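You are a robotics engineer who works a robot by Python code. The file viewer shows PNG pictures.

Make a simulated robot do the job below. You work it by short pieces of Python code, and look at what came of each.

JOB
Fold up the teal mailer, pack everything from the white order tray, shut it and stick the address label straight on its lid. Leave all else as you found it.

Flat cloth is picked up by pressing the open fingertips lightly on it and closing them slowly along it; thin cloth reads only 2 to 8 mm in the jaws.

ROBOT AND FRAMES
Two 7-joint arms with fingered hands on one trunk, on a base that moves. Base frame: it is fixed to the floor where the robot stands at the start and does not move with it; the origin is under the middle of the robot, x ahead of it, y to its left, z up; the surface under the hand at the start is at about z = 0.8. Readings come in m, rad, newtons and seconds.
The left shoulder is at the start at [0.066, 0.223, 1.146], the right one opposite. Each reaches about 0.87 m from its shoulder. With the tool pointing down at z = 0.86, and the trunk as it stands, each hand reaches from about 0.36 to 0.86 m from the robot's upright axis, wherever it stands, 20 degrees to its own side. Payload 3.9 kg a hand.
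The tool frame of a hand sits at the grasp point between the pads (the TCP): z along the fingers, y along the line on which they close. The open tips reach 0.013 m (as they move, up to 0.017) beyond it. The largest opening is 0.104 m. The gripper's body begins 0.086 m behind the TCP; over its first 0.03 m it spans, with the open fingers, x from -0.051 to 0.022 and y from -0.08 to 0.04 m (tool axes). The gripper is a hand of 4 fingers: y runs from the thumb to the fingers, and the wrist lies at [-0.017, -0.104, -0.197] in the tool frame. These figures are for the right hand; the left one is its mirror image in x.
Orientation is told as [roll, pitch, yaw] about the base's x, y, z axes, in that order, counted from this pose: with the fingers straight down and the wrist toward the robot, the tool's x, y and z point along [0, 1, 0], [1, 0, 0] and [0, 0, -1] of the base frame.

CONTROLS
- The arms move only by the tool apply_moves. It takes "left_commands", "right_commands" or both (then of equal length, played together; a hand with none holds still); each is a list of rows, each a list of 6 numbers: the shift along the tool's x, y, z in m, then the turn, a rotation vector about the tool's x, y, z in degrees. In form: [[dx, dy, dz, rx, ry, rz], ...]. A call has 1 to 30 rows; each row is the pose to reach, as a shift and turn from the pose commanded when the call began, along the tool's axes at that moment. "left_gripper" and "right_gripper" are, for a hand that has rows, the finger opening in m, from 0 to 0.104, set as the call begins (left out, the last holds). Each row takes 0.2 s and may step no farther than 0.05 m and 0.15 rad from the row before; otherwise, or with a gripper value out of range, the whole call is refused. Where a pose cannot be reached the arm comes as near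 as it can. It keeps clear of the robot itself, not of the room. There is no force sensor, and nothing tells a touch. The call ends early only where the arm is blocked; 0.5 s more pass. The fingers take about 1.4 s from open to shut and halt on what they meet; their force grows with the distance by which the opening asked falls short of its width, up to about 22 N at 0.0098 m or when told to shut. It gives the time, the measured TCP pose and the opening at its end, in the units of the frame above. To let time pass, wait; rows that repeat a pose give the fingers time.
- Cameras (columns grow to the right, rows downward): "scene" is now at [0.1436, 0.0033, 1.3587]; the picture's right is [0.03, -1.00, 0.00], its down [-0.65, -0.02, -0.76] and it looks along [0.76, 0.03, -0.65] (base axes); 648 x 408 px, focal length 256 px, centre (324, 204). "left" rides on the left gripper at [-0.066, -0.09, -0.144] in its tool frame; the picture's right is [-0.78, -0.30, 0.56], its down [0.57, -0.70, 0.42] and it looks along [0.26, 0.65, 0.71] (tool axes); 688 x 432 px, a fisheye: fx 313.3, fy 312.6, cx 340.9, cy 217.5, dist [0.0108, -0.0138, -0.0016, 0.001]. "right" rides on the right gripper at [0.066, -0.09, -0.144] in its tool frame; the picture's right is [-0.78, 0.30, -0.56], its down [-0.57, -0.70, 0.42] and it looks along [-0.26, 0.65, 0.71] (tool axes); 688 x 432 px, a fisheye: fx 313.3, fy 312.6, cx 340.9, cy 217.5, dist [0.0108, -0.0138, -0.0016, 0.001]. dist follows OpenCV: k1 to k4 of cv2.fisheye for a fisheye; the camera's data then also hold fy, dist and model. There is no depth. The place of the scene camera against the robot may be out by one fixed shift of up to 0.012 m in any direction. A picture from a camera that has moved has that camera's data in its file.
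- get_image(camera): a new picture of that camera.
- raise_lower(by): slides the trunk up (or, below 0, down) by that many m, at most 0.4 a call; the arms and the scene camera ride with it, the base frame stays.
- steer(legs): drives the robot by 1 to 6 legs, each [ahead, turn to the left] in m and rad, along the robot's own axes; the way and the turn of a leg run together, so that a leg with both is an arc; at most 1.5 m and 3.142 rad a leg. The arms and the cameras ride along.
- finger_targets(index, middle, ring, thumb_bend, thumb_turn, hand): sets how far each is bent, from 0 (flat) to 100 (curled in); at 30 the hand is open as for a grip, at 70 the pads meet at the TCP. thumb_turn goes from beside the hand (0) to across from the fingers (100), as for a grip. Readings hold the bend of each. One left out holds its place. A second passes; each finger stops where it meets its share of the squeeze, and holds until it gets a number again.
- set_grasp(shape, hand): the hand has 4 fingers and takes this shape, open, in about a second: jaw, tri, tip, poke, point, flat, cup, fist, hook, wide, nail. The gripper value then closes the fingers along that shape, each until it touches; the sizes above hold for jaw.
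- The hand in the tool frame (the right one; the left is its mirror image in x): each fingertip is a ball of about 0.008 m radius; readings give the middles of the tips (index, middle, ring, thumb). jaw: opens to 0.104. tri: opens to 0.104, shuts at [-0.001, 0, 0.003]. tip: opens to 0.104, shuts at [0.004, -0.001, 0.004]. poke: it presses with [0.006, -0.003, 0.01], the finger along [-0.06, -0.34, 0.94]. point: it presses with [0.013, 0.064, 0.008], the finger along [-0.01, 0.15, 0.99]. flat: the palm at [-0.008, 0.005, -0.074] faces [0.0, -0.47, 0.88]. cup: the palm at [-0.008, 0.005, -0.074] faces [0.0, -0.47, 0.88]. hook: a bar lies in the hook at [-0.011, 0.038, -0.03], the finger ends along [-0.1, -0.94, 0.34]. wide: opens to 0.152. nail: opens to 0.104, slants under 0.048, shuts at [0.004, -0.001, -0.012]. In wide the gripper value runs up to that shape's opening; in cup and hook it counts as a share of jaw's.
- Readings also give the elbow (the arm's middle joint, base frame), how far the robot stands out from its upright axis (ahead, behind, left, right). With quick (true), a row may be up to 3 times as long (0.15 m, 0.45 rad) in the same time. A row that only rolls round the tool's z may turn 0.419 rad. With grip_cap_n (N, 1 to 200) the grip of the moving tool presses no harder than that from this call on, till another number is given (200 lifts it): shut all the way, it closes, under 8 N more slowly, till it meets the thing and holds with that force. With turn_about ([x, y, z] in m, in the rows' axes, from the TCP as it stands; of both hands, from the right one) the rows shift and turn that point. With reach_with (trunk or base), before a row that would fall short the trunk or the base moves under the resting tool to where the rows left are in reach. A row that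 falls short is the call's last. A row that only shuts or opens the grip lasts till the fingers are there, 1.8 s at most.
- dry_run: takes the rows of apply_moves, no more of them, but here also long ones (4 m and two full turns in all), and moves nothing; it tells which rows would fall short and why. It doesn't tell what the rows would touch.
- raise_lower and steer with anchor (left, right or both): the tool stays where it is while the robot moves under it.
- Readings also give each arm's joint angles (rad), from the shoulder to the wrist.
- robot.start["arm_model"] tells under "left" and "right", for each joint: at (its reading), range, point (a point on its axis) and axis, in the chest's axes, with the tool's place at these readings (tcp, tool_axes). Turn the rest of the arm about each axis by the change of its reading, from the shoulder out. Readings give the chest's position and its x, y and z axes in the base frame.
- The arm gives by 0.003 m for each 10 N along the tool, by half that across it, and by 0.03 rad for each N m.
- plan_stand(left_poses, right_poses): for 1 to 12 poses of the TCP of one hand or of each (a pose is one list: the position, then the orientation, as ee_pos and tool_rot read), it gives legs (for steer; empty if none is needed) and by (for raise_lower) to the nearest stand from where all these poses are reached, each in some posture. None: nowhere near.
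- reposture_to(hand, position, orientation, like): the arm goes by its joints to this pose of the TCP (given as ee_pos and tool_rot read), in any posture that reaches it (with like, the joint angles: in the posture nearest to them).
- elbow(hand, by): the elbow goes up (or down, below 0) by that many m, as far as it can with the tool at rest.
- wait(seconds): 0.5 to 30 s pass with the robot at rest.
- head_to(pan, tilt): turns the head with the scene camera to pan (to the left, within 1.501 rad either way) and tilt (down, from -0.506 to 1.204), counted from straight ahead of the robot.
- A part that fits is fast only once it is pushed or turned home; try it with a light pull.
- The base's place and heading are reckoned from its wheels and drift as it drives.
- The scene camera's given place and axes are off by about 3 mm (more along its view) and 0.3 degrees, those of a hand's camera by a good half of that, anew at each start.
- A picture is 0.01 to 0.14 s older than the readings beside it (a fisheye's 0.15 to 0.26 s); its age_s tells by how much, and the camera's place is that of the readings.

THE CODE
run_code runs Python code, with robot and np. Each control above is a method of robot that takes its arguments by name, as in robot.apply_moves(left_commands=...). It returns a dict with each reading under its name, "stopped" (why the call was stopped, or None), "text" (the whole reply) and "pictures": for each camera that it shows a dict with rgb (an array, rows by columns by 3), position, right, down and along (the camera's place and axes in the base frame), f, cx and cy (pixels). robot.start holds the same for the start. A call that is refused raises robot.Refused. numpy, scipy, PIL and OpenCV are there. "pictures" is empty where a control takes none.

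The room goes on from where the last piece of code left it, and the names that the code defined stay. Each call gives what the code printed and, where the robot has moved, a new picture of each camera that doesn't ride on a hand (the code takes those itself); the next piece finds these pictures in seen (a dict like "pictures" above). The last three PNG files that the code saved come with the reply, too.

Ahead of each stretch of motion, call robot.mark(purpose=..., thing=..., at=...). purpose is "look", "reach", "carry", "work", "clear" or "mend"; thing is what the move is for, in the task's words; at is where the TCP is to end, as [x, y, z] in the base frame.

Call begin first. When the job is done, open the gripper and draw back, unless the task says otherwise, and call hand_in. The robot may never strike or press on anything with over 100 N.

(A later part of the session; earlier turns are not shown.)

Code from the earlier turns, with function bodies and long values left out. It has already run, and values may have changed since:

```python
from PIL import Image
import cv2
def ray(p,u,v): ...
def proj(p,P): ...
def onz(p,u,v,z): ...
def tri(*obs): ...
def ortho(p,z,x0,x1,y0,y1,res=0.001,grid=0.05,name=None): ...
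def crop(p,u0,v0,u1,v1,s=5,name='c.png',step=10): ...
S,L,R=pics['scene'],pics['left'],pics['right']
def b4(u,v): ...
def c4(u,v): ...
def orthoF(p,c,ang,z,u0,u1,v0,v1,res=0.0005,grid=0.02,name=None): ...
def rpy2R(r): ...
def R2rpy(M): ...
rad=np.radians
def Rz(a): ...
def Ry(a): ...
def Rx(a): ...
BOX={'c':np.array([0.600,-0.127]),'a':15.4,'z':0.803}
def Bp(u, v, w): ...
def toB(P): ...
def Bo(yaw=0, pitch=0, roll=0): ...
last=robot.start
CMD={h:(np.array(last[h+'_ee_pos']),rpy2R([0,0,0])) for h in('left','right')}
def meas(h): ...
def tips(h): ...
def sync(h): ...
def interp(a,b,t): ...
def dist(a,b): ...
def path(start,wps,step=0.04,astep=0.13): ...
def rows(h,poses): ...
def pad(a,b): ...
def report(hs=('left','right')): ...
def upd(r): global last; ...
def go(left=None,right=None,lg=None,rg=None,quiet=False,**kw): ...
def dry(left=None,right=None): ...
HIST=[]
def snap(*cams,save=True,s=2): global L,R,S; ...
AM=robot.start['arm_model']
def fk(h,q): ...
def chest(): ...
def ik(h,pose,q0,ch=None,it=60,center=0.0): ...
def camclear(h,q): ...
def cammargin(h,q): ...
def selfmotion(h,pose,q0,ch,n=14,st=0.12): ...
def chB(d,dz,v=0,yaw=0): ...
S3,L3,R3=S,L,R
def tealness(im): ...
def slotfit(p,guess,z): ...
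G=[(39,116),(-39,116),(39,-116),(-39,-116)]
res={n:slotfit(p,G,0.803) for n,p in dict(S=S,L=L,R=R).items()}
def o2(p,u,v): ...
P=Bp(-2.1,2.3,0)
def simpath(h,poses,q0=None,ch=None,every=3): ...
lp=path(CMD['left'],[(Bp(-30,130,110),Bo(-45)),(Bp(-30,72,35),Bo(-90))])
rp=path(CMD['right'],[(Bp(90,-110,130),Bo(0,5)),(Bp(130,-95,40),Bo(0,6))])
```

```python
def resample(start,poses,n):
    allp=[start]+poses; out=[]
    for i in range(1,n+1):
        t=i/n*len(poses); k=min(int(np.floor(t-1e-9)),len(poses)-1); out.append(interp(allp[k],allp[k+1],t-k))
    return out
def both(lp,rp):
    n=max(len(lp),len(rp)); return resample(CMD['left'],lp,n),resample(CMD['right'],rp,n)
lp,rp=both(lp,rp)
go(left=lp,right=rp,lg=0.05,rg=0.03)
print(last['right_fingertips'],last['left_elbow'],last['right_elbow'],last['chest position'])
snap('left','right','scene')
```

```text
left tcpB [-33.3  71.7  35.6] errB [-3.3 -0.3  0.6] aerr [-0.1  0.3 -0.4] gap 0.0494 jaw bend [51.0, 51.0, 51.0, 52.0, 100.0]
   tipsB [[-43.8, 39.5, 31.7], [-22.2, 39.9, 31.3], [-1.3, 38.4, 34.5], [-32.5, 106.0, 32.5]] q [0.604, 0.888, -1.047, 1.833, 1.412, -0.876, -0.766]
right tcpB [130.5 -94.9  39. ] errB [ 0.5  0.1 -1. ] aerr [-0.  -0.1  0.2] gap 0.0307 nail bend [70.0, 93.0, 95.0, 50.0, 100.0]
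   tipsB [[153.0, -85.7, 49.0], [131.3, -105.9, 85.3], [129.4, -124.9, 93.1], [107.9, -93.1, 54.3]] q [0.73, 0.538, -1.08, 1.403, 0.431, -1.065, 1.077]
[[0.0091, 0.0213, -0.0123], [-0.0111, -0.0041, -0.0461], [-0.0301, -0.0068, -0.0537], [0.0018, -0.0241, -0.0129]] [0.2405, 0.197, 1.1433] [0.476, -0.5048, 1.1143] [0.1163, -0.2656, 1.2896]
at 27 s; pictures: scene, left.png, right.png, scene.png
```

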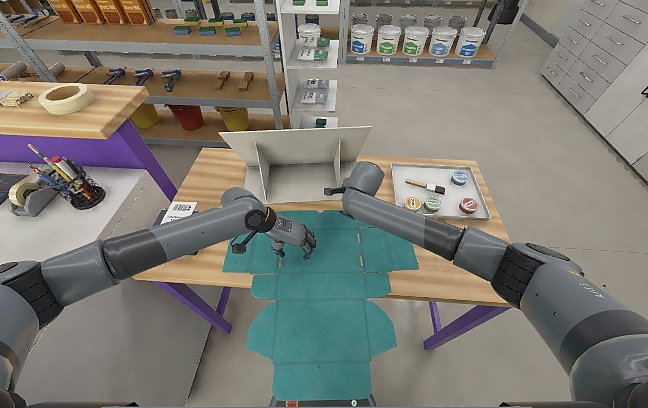

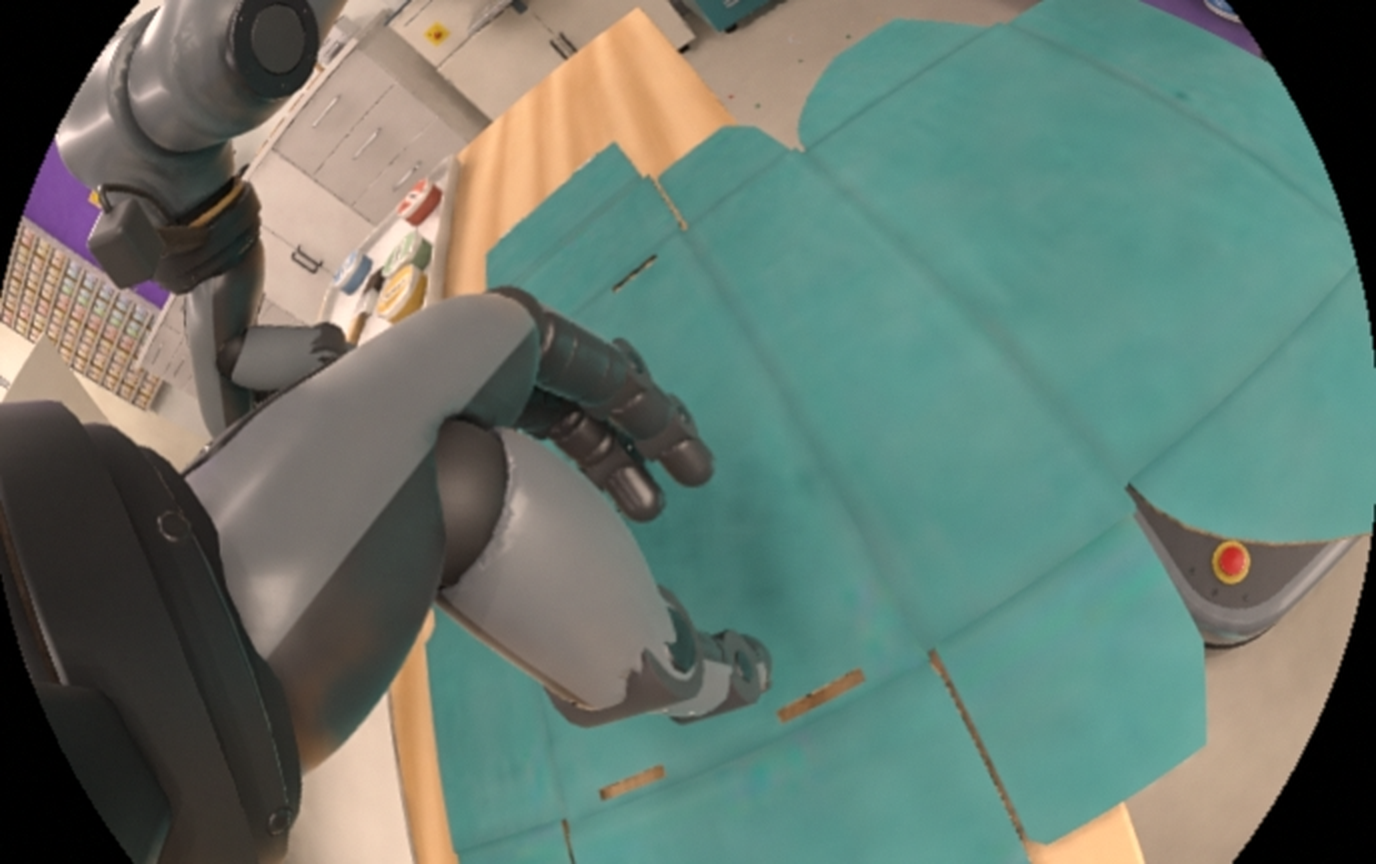

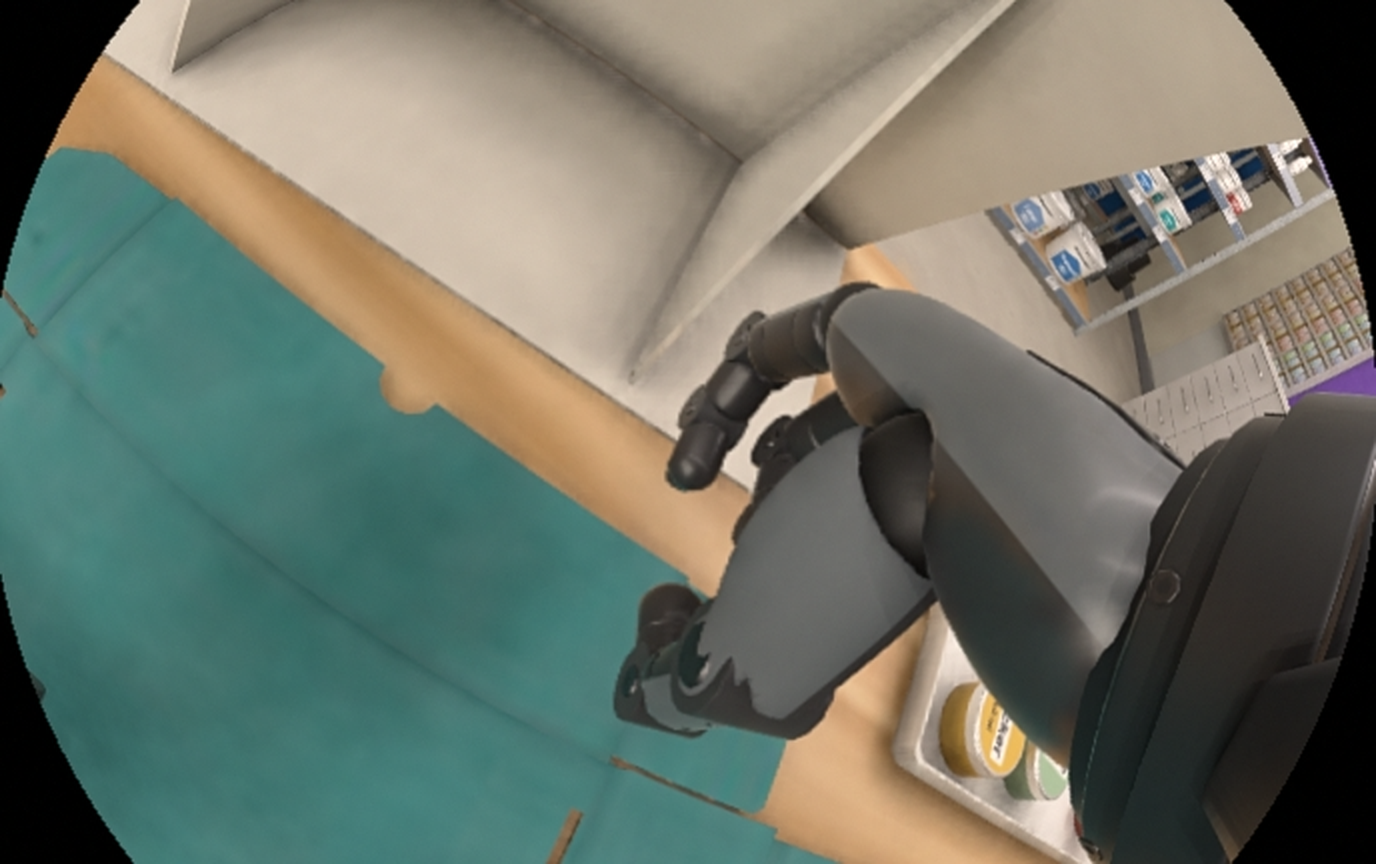

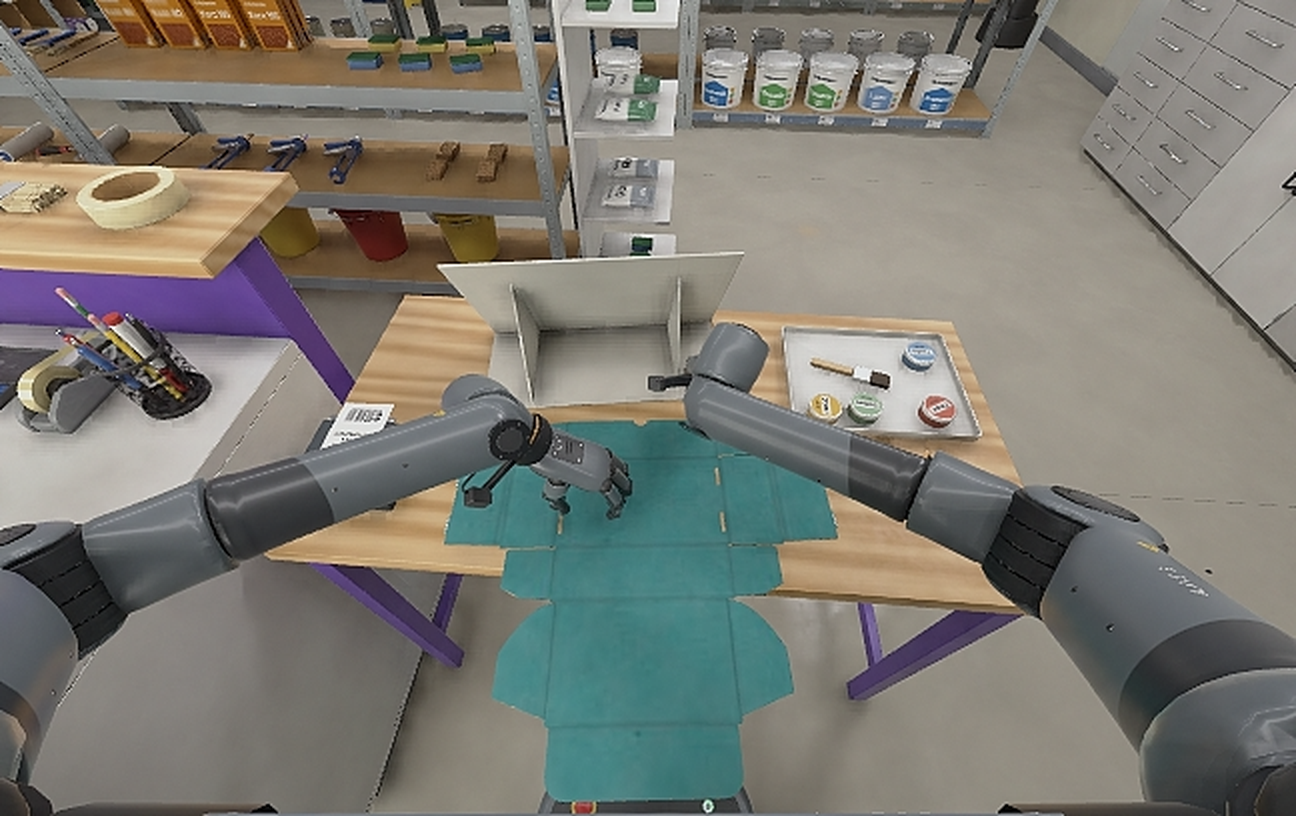

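```python
def resync(h,wp=1.0,wr=0.6):
    m=meas(h); c=CMD[h]; CMD[h]=(c[0]+(m[0]-c[0])*wp, interp(c,m,wr)[1])
resync('left'); resync('right',0.5,0.3)
def tipT(h,i): return np.array(last[h+'_fingertips'][i])
def at_tip(P,M,off): return (P-M@off,M)
offI=tipT('right',0)
robot.mark(purpose='reach',thing='base and front wall of the teal mailer',at=at_tip(Bp(162,-88,8),Bo(0,6),offI)[0].tolist())
lp=path(CMD['left'],[(Bp(-30,72,16),Bo(-90),0.012),(Bp(-30,72,10.5),Bo(-90),0.003)])
rp=path(CMD['right'],[at_tip(Bp(162,-88,14),Bo(0,6),offI)+(0.02,),at_tip(Bp(162,-88,8),Bo(0,6),offI)+(0.003,)])
go(left=lp,right=rp)
print(last['left_fingertips'],last['right_fingertips'])
snap('right')
```

```text
left tcpB [-28.3  72.7  10.1] errB [ 1.7  0.7 -0.4] aerr [-0.  -0.1  0.2] gap 0.0494 jaw bend [51.0, 51.0, 51.0, 52.0, 100.0]
   tipsB [[-38.5, 40.5, 6.1], [-16.9, 41.1, 5.9], [4.0, 39.7, 9.3], [-27.8, 107.0, 7.0]] q [0.588, 0.848, -1.063, 1.763, 1.398, -0.843, -0.806]
right tcpB [138.3 -96.8  -2.6] errB [-1.2  0.3 -0.6] aerr [-0.2 -0.1  0.1] gap 0.0307 nail bend [70.0, 93.0, 95.0, 50.0, 100.0]
   tipsB [[160.8, -87.7, 7.4], [139.0, -107.8, 43.7], [137.2, -126.8, 51.6], [115.7, -95.0, 12.7]] q [0.723, 0.461, -1.108, 1.23, 0.403, -0.951, 1.068]
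[[-0.0103, 0.0322, 0.004], [0.0113, 0.0317, 0.0042], [0.0322, 0.0331, 0.0009], [0.0006, -0.0343, 0.0031]] [[0.0091, 0.0213, -0.0123], [-0.0111, -0.0041, -0.0461], [-0.0301, -0.0068, -0.0537], [0.0018, -0.0241, -0.0129]]
at 29 s; pictures: scene, right.png
```

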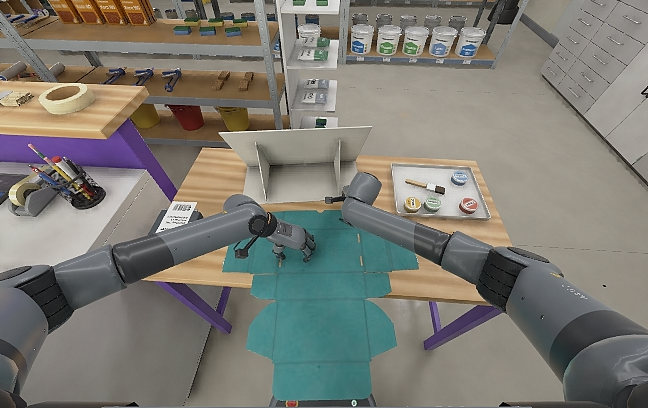

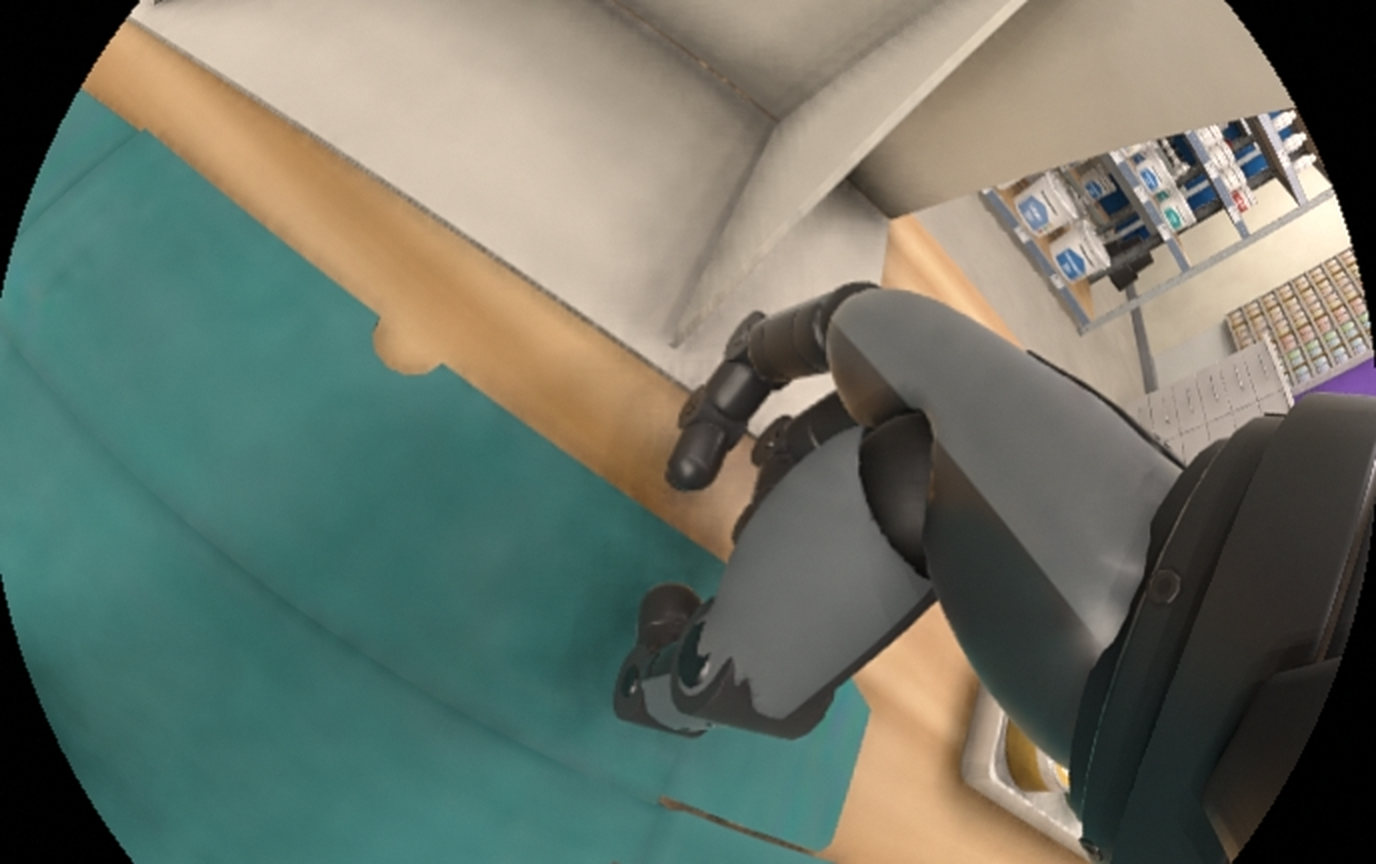

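```python
Rprev=[p for c,p,_ in HIST if c=='right'][-2]
for a,b,c in[((378,317),(384,364),(341,425)),((443,364),(437,404),(366,445)),((148,128),(176,198),(246,353))]:
    X,e=tri(o2(R,*a),o2(Rprev,*b),o2(R3,*c)); print(toB(X).round(1),e, toB(onz(*o2(R,*a),0.804)).round(1))
lp=path(CMD['left'],[(Bp(-30,72,7),Bo(-90),0.002)])
rp=path(CMD['right'],[at_tip(Bp(162,-88,4),Bo(0,6),offI)+(0.002,)])
go(left=lp,right=rp)
print(last['left_fingertips'],last['right_fingertips'])
```

```text
[157.5  16.4 -21.1] [0.0009, 0.0009, 0.0012] [147.   10.4  -2.5]
[152.8 -11.1 -11.8] [0.0002, 0.0015, 0.0014] [147.4 -12.3  -2.5]
[150.6 123.   -5.5] [0.0009, 0.0013, 0.0008] [148.3 118.8  -2.5]
left tcpB [-28.1  73.1   8.6] errB [1.9 1.1 1.6] aerr [ 0.1 -0.1  0.4] gap 0.0497 jaw bend [51.0, 51.0, 51.0, 51.0, 100.0]
   tipsB [[-38.1, 40.8, 4.5], [-16.5, 41.5, 4.4], [4.4, 40.3, 7.8], [-28.9, 107.4, 5.3]] q [0.588, 0.843, -1.065, 1.754, 1.398, -0.841, -0.81]
right tcpB [137.8 -97.8  -5.5] errB [-1.7 -0.7  0.5] aerr [-0.1 -0.1  0.2] gap 0.0307 nail bend [70.0, 93.0, 95.0, 50.0, 100.0]
   tipsB [[160.2, -88.6, 4.5], [138.5, -108.8, 40.8], [136.7, -127.8, 48.7], [115.2, -96.0, 9.8]] q [0.721, 0.454, -1.11, 1.216, 0.4, -0.939, 1.068]
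[[-0.0103, 0.0322, 0.004], [0.0113, 0.0317, 0.0042], [0.0322, 0.0331, 0.0009], [-0.0005, -0.0343, 0.0033]] [[0.0091, 0.0213, -0.0123], [-0.0111, -0.0041, -0.0461], [-0.0301, -0.0068, -0.0537], [0.0018, -0.0241, -0.0129]]
at 29 s; pictures: scene
```

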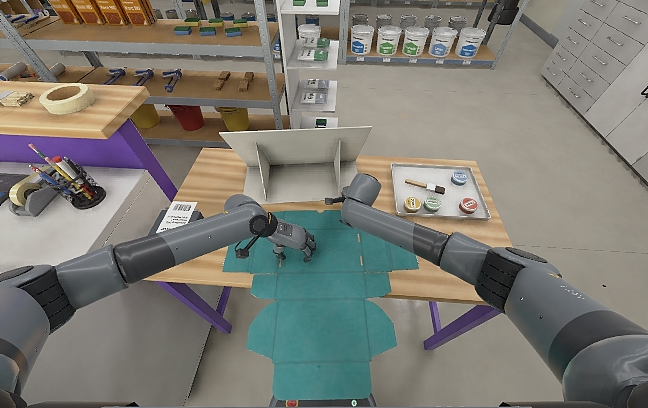

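```python
BOX['z']=0.8035
robot.mark(purpose='work',thing='front wall of the teal mailer',at=at_tip(Bp(150,-88,6),Bo(0,6),offI)[0].tolist())
lp=path(CMD['left'],[(Bp(-30,72,9),Bo(-90),0.002)])
rp=path(CMD['right'],[at_tip(Bp(160,-88,6),Bo(0,6),offI)+(0.003,),at_tip(Bp(150,-88,6),Bo(0,6),offI)+(0.003,)])
go(left=lp,right=rp)
print(last['left_fingertips'],last['right_fingertips'])
snap('right','left')
```

```text
left tcpB [-26.5  70.9  12.1] errB [ 3.5 -1.1  3.1] aerr [ 0.1 -0.4  0.2] gap 0.0507 jaw bend [50.0, 51.0, 51.0, 51.0, 100.0]
   tipsB [[-36.4, 36.9, 8.7], [-15.1, 37.8, 8.3], [5.7, 37.9, 11.4], [-26.3, 104.4, 8.7]] q [0.59, 0.84, -1.066, 1.752, 1.393, -0.841, -0.808]
right tcpB [127.5 -97.6  -3.2] errB [-0.1 -0.5  0.8] aerr [-0.1 -0.2  0.1] gap 0.0315 nail bend [68.0, 93.0, 95.0, 50.0, 100.0]
   tipsB [[151.9, -88.3, 5.6], [128.1, -108.6, 43.1], [126.2, -127.6, 51.0], [104.8, -95.8, 12.1]] q [0.691, 0.476, -1.107, 1.271, 0.372, -0.958, 1.089]
[[-0.01, 0.034, 0.0033], [0.0113, 0.0331, 0.0039], [0.0322, 0.0331, 0.0009], [0.0003, -0.0335, 0.0034]] [[0.0093, 0.0234, -0.0113], [-0.0111, -0.0041, -0.0461], [-0.0301, -0.0068, -0.0537], [0.0018, -0.0241, -0.0129]]
at 31 s; pictures: scene, right.png, left.png
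```

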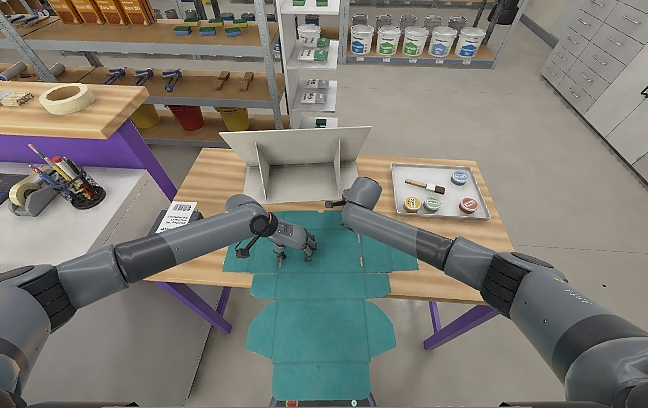

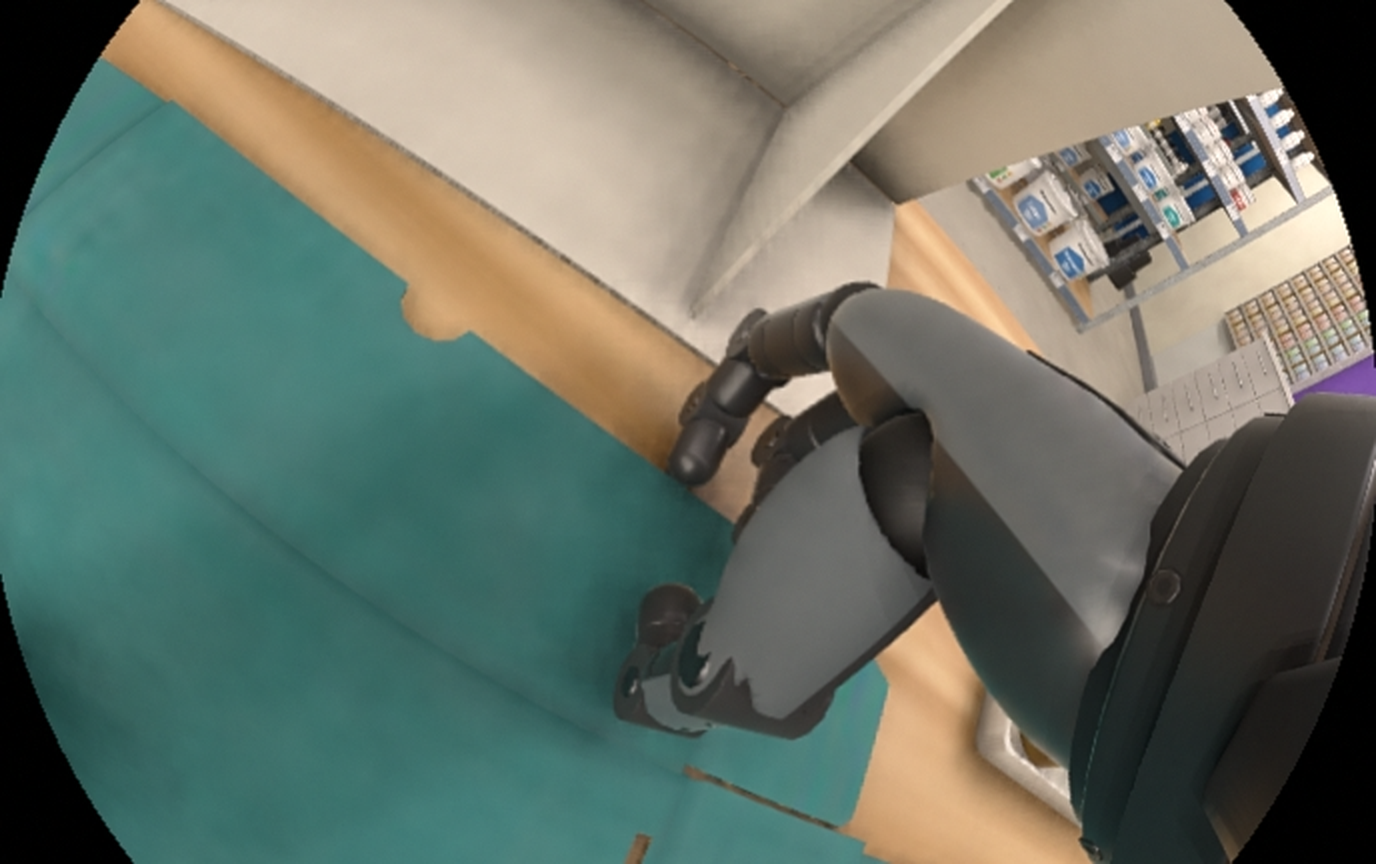

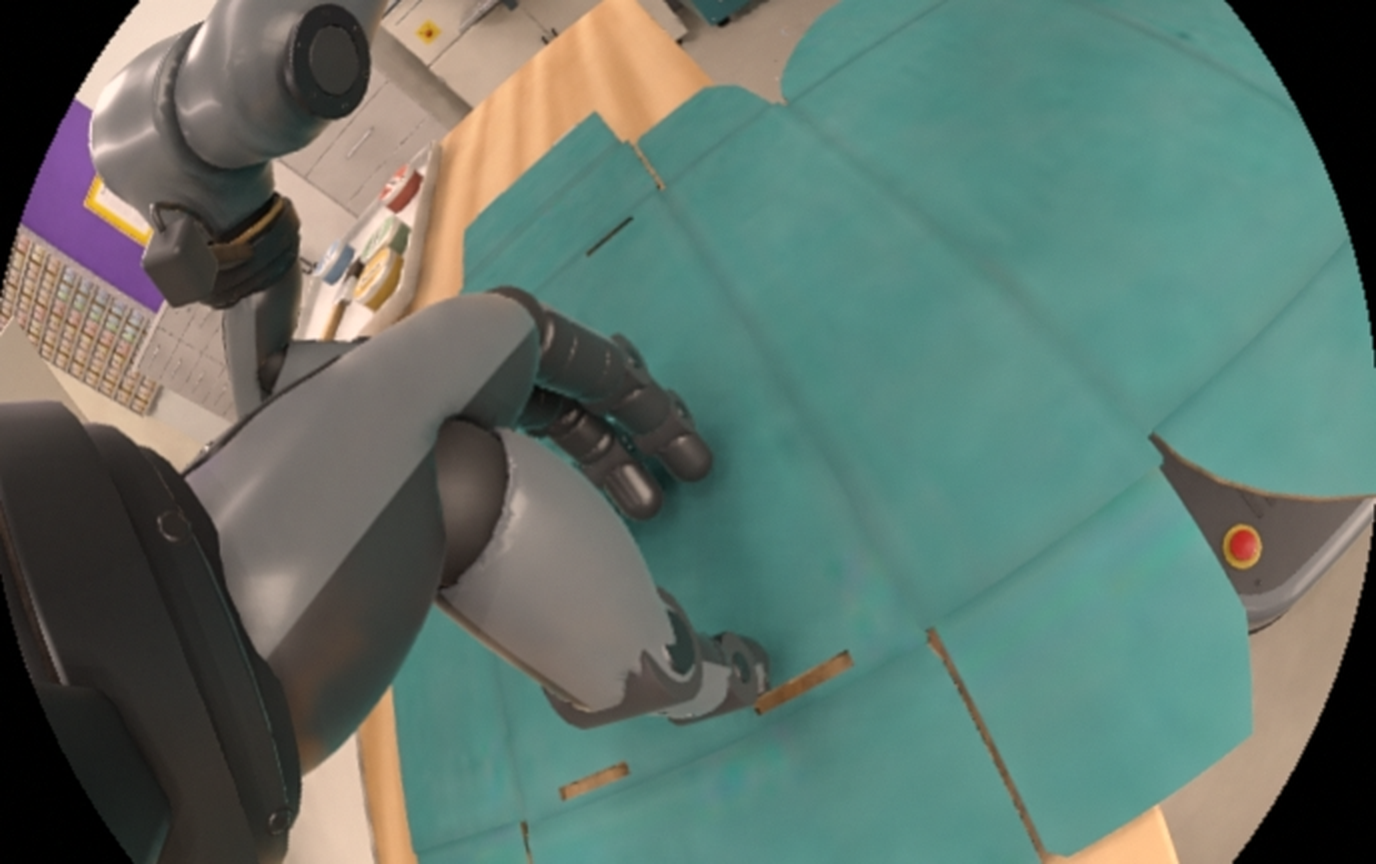

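```python
Rs=[p for c,p,_ in HIST if c=='right']
a=orthoF(Rs[-2],BOX['c'],rad(BOX['a']),0.8035,0.04,0.21,-0.2,0.14,res=0.0003,grid=0.01)
b=orthoF(Rs[-1],BOX['c'],rad(BOX['a']),0.8035,0.04,0.21,-0.2,0.14,res=0.0003,grid=0.01)
Image.fromarray(np.vstack([a,b])).save('a.png')
crop(R,300,190,400,290,s=10,name='b.png')
```

```text
at 31 s; pictures: a.png, b.png
```

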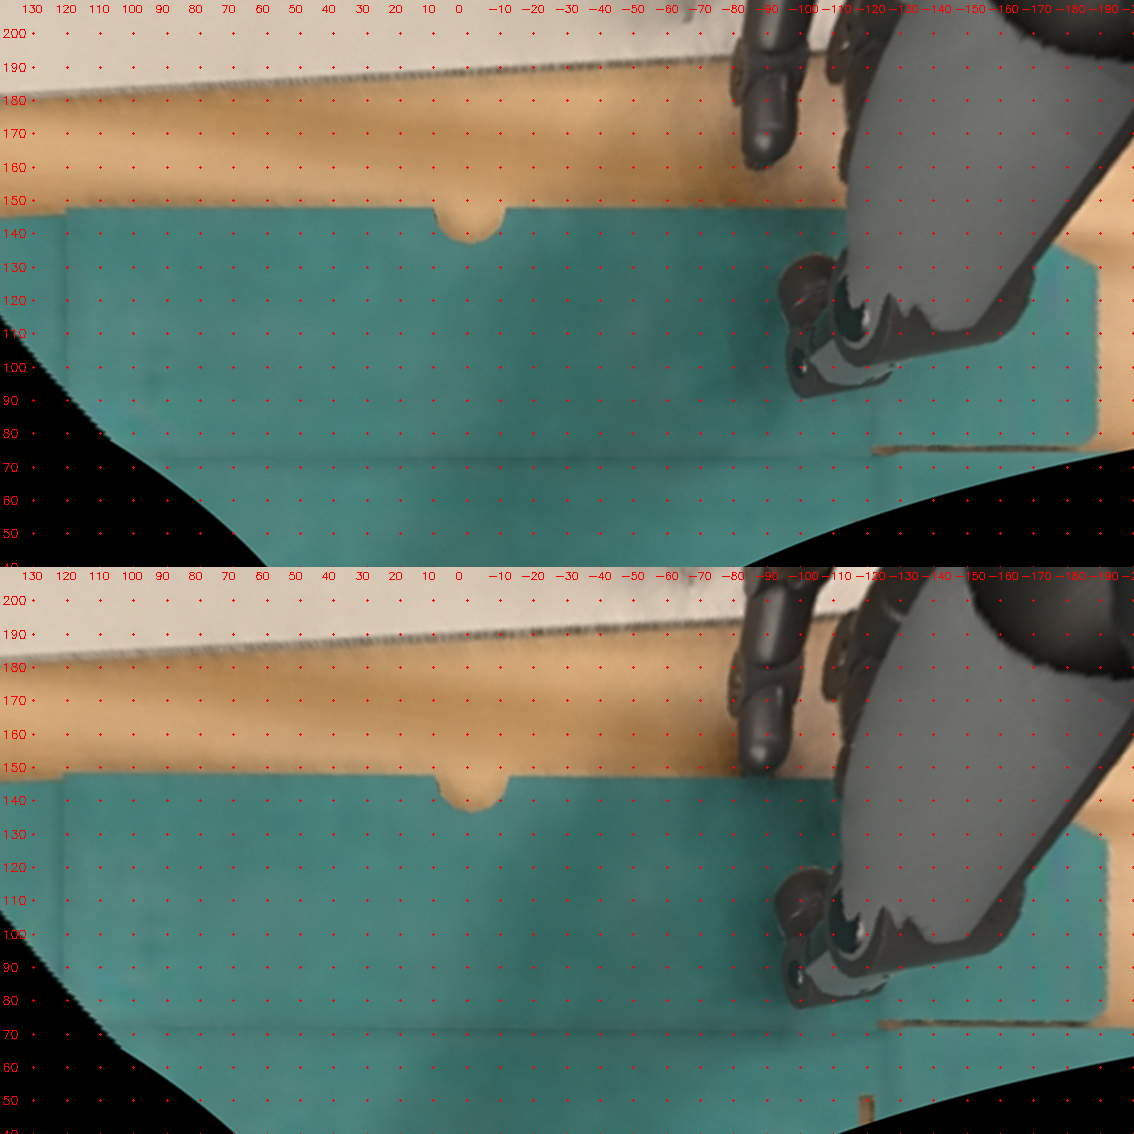

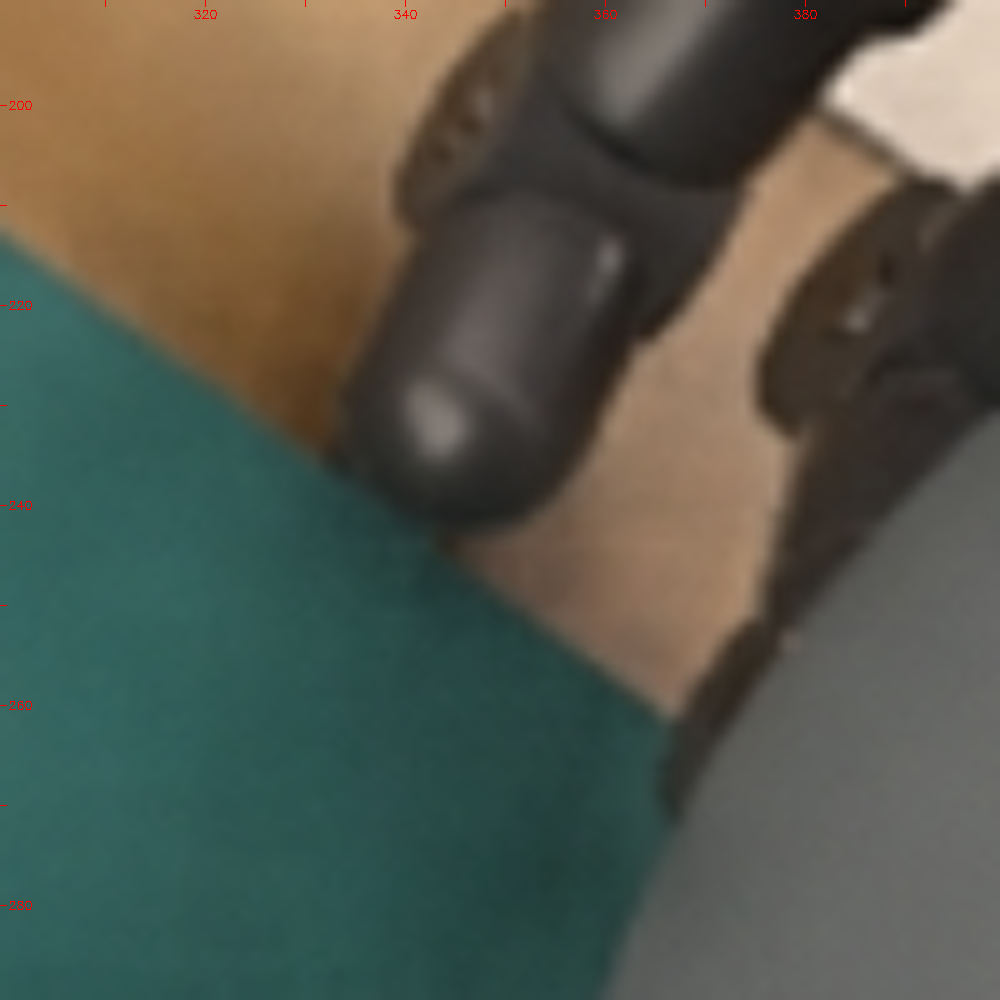

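```python
p,M=meas('right')
def onplane(pic,u,v,P0,n):
    o,d=ray(pic,u,v); return o+d*((P0-o)@n)/(d@n)
for nm,(u,v),x in[('tip',(344.5,231),0.0093),('dip',(354,207),0.0103),('pip',(378,172),0.012),('mcp',(428,157),0.014)]:
    X=onplane(R,u,v,p+M[:,0]*x,M[:,0]); print(nm,((X-p)@M*1000).round(1))
print(proj(R,tips('right')).round(1)); print(proj(L,tips('left')).round(1))
crop(R,290,130,450,380,s=5,name='a.png'); crop(L,250,130,410,380,s=5,name='b.png')
crop(S,250,200,340,270,s=12,name='c.png')
```

```text
tip [ 9.3 27.7 -5.6]
dip [10.3 46.9 -8. ]
pip [ 12.   65.4 -28.1]
mcp [ 14.   31.6 -78.6]
[[347.8 232.6]
 [406.  269.7]
 [442.4 288.5]
 [334.4 307.9]]
[[341.1 229.3]
 [317.1 248.5]
 [291.5 263.3]
 [363.6 330.7]]
at 31 s; pictures: a.png, b.png, c.png
```

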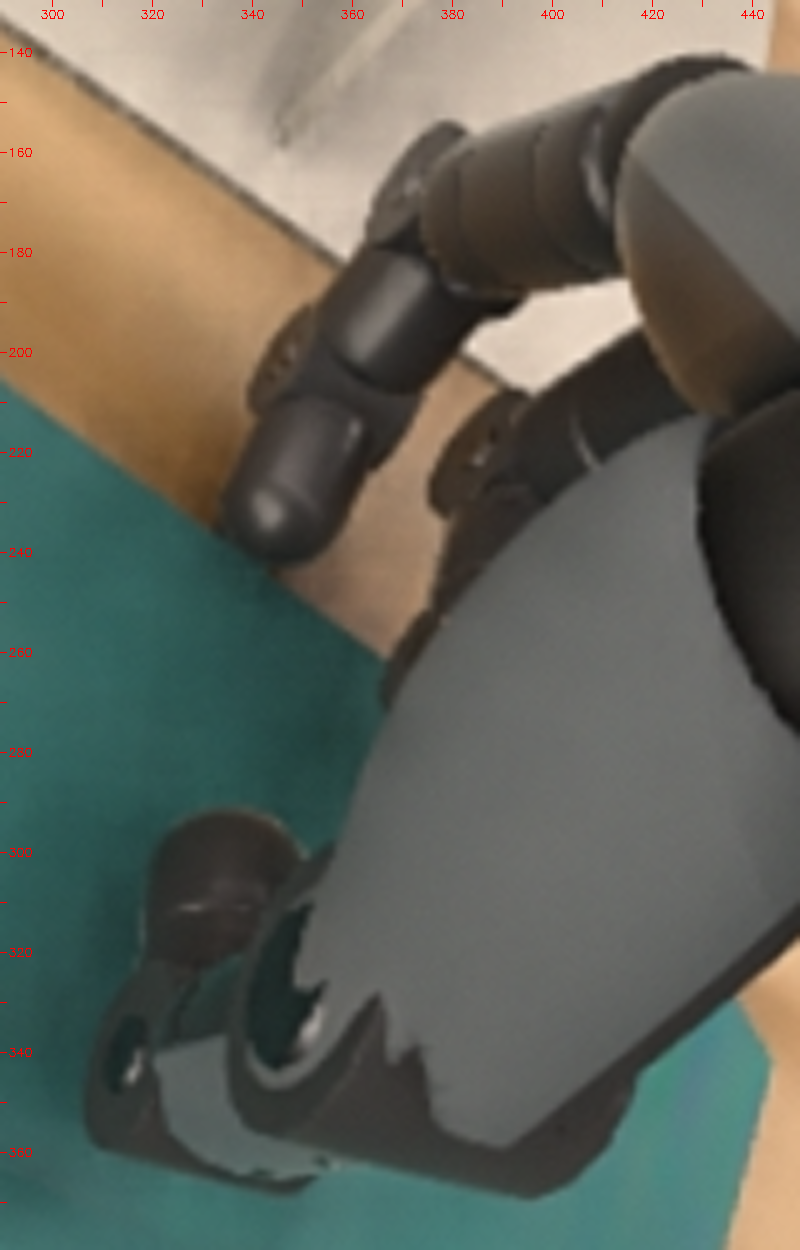

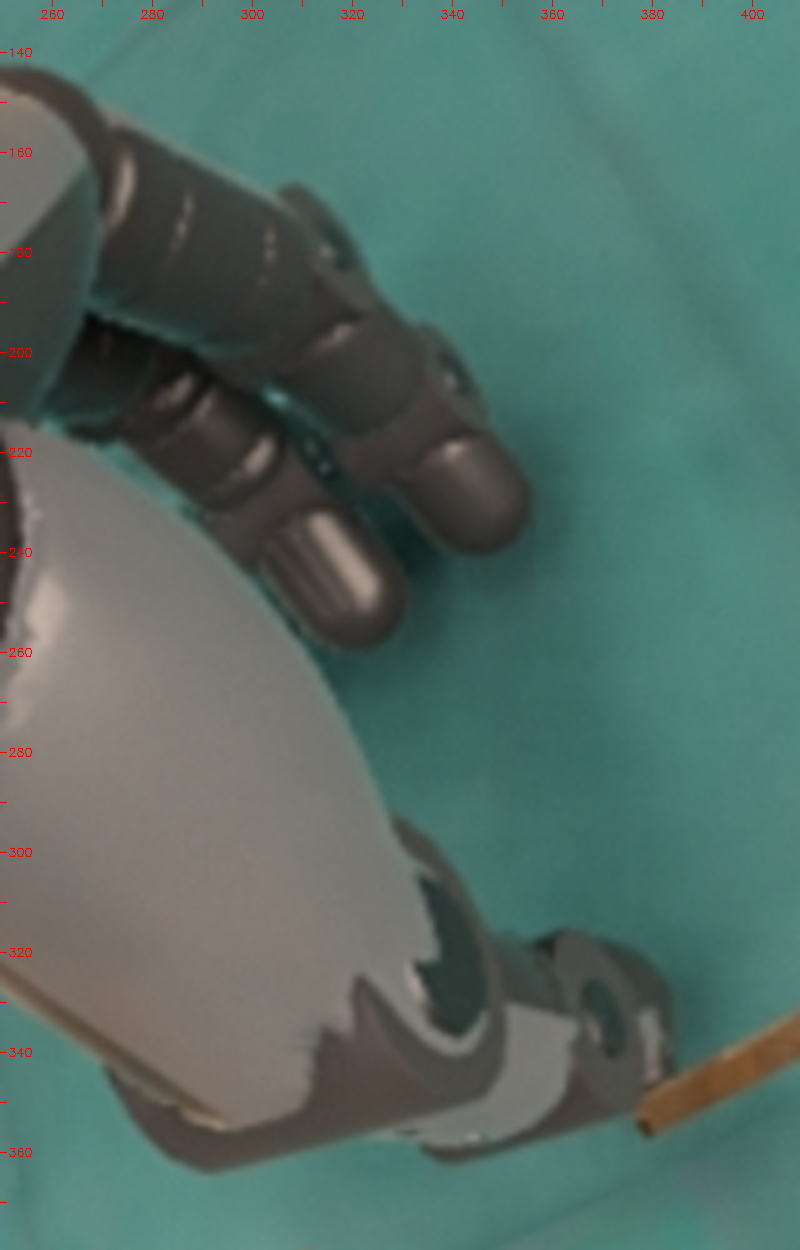

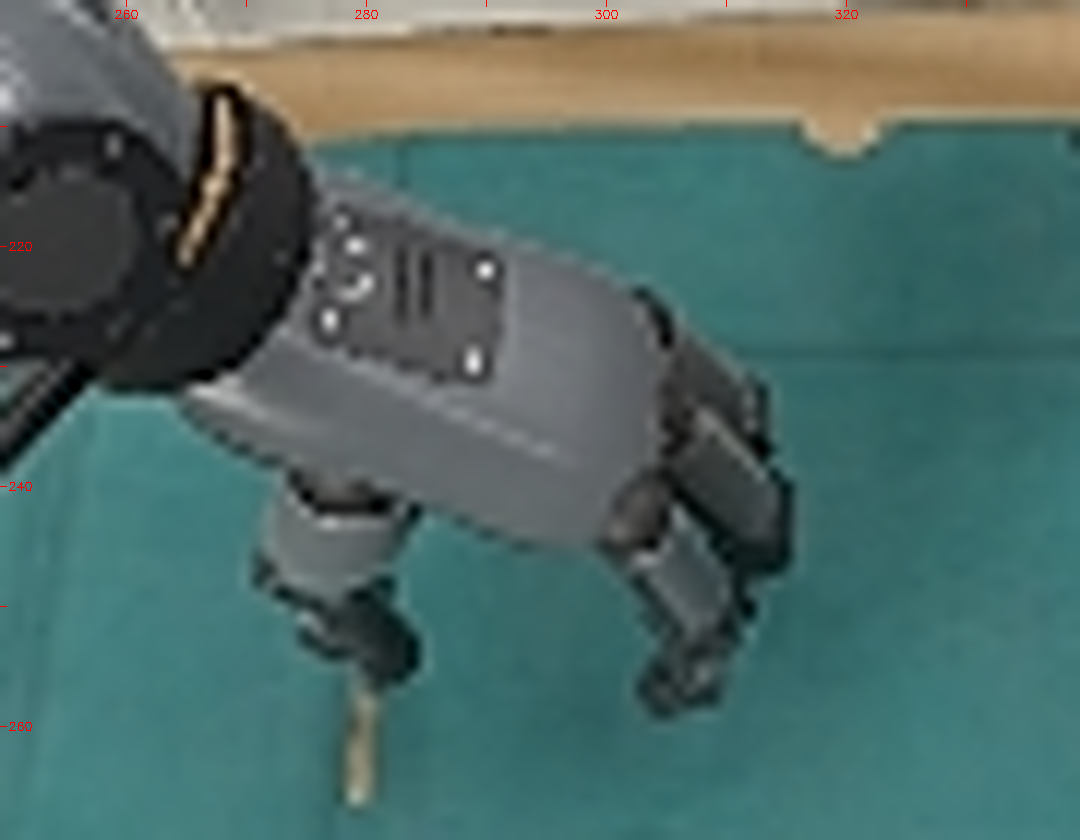

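```python
robot.mark(purpose='work',thing='front wall of the teal mailer',at=at_tip(Bp(155,-88,3.5),Bo(0,0),offI)[0].tolist())
rp=path(CMD['right'],[at_tip(Bp(158,-88,7),Bo(0,1),offI)+(0.005,),at_tip(Bp(156,-88,3.5),Bo(0,0),offI)+(0.002,)])
go(right=rp); print(last['right_fingertips'])
go(right=[CMD['right']]*2,rg=0.008,grip_cap_n=5); print(last['right_fingertips'])
snap('right')
b=orthoF(R,BOX['c'],rad(BOX['a']),0.8035,0.04,0.21,-0.2,0.14,res=0.0003,grid=0.01,name='a.png')
crop(R,300,190,400,330,s=8,name='b.png')
```

```text
right tcpB [133.5 -97.6  -6.7] errB [-1.2 -0.5  2.1] aerr [-0.1 -0.1  0. ] gap 0.0302 nail bend [71.0, 93.0, 95.0, 50.0, 100.0]
   tipsB [[154.6, -88.2, 5.6], [129.4, -108.6, 39.4], [126.6, -127.6, 47.1], [110.1, -98.0, 7.4]] q [0.654, 0.471, -1.114, 1.262, 0.215, -0.892, 1.178]
[[0.0094, 0.0211, -0.0123], [-0.0111, -0.0041, -0.0461], [-0.0301, -0.0068, -0.0537], [-0.0004, -0.0234, -0.0141]]
right tcpB [134.7 -96.3  -4.7] errB [0.  0.8 4.1] aerr [-0.2 -0.1 -0.1] gap 0.0225 nail bend [72.0, 97.0, 98.0, 50.0, 100.0]
   tipsB [[151.9, -87.3, 7.6], [131.5, -107.3, 47.4], [128.3, -126.2, 54.5], [116.4, -94.8, 9.5]] q [0.653, 0.469, -1.114, 1.26, 0.213, -0.89, 1.18]
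[[0.009, 0.0172, -0.0123], [-0.0112, -0.0031, -0.0521], [-0.0302, -0.0063, -0.0591], [0.0014, -0.0183, -0.0142]]
at 34 s; pictures: scene, right.png, a.png, b.png
```

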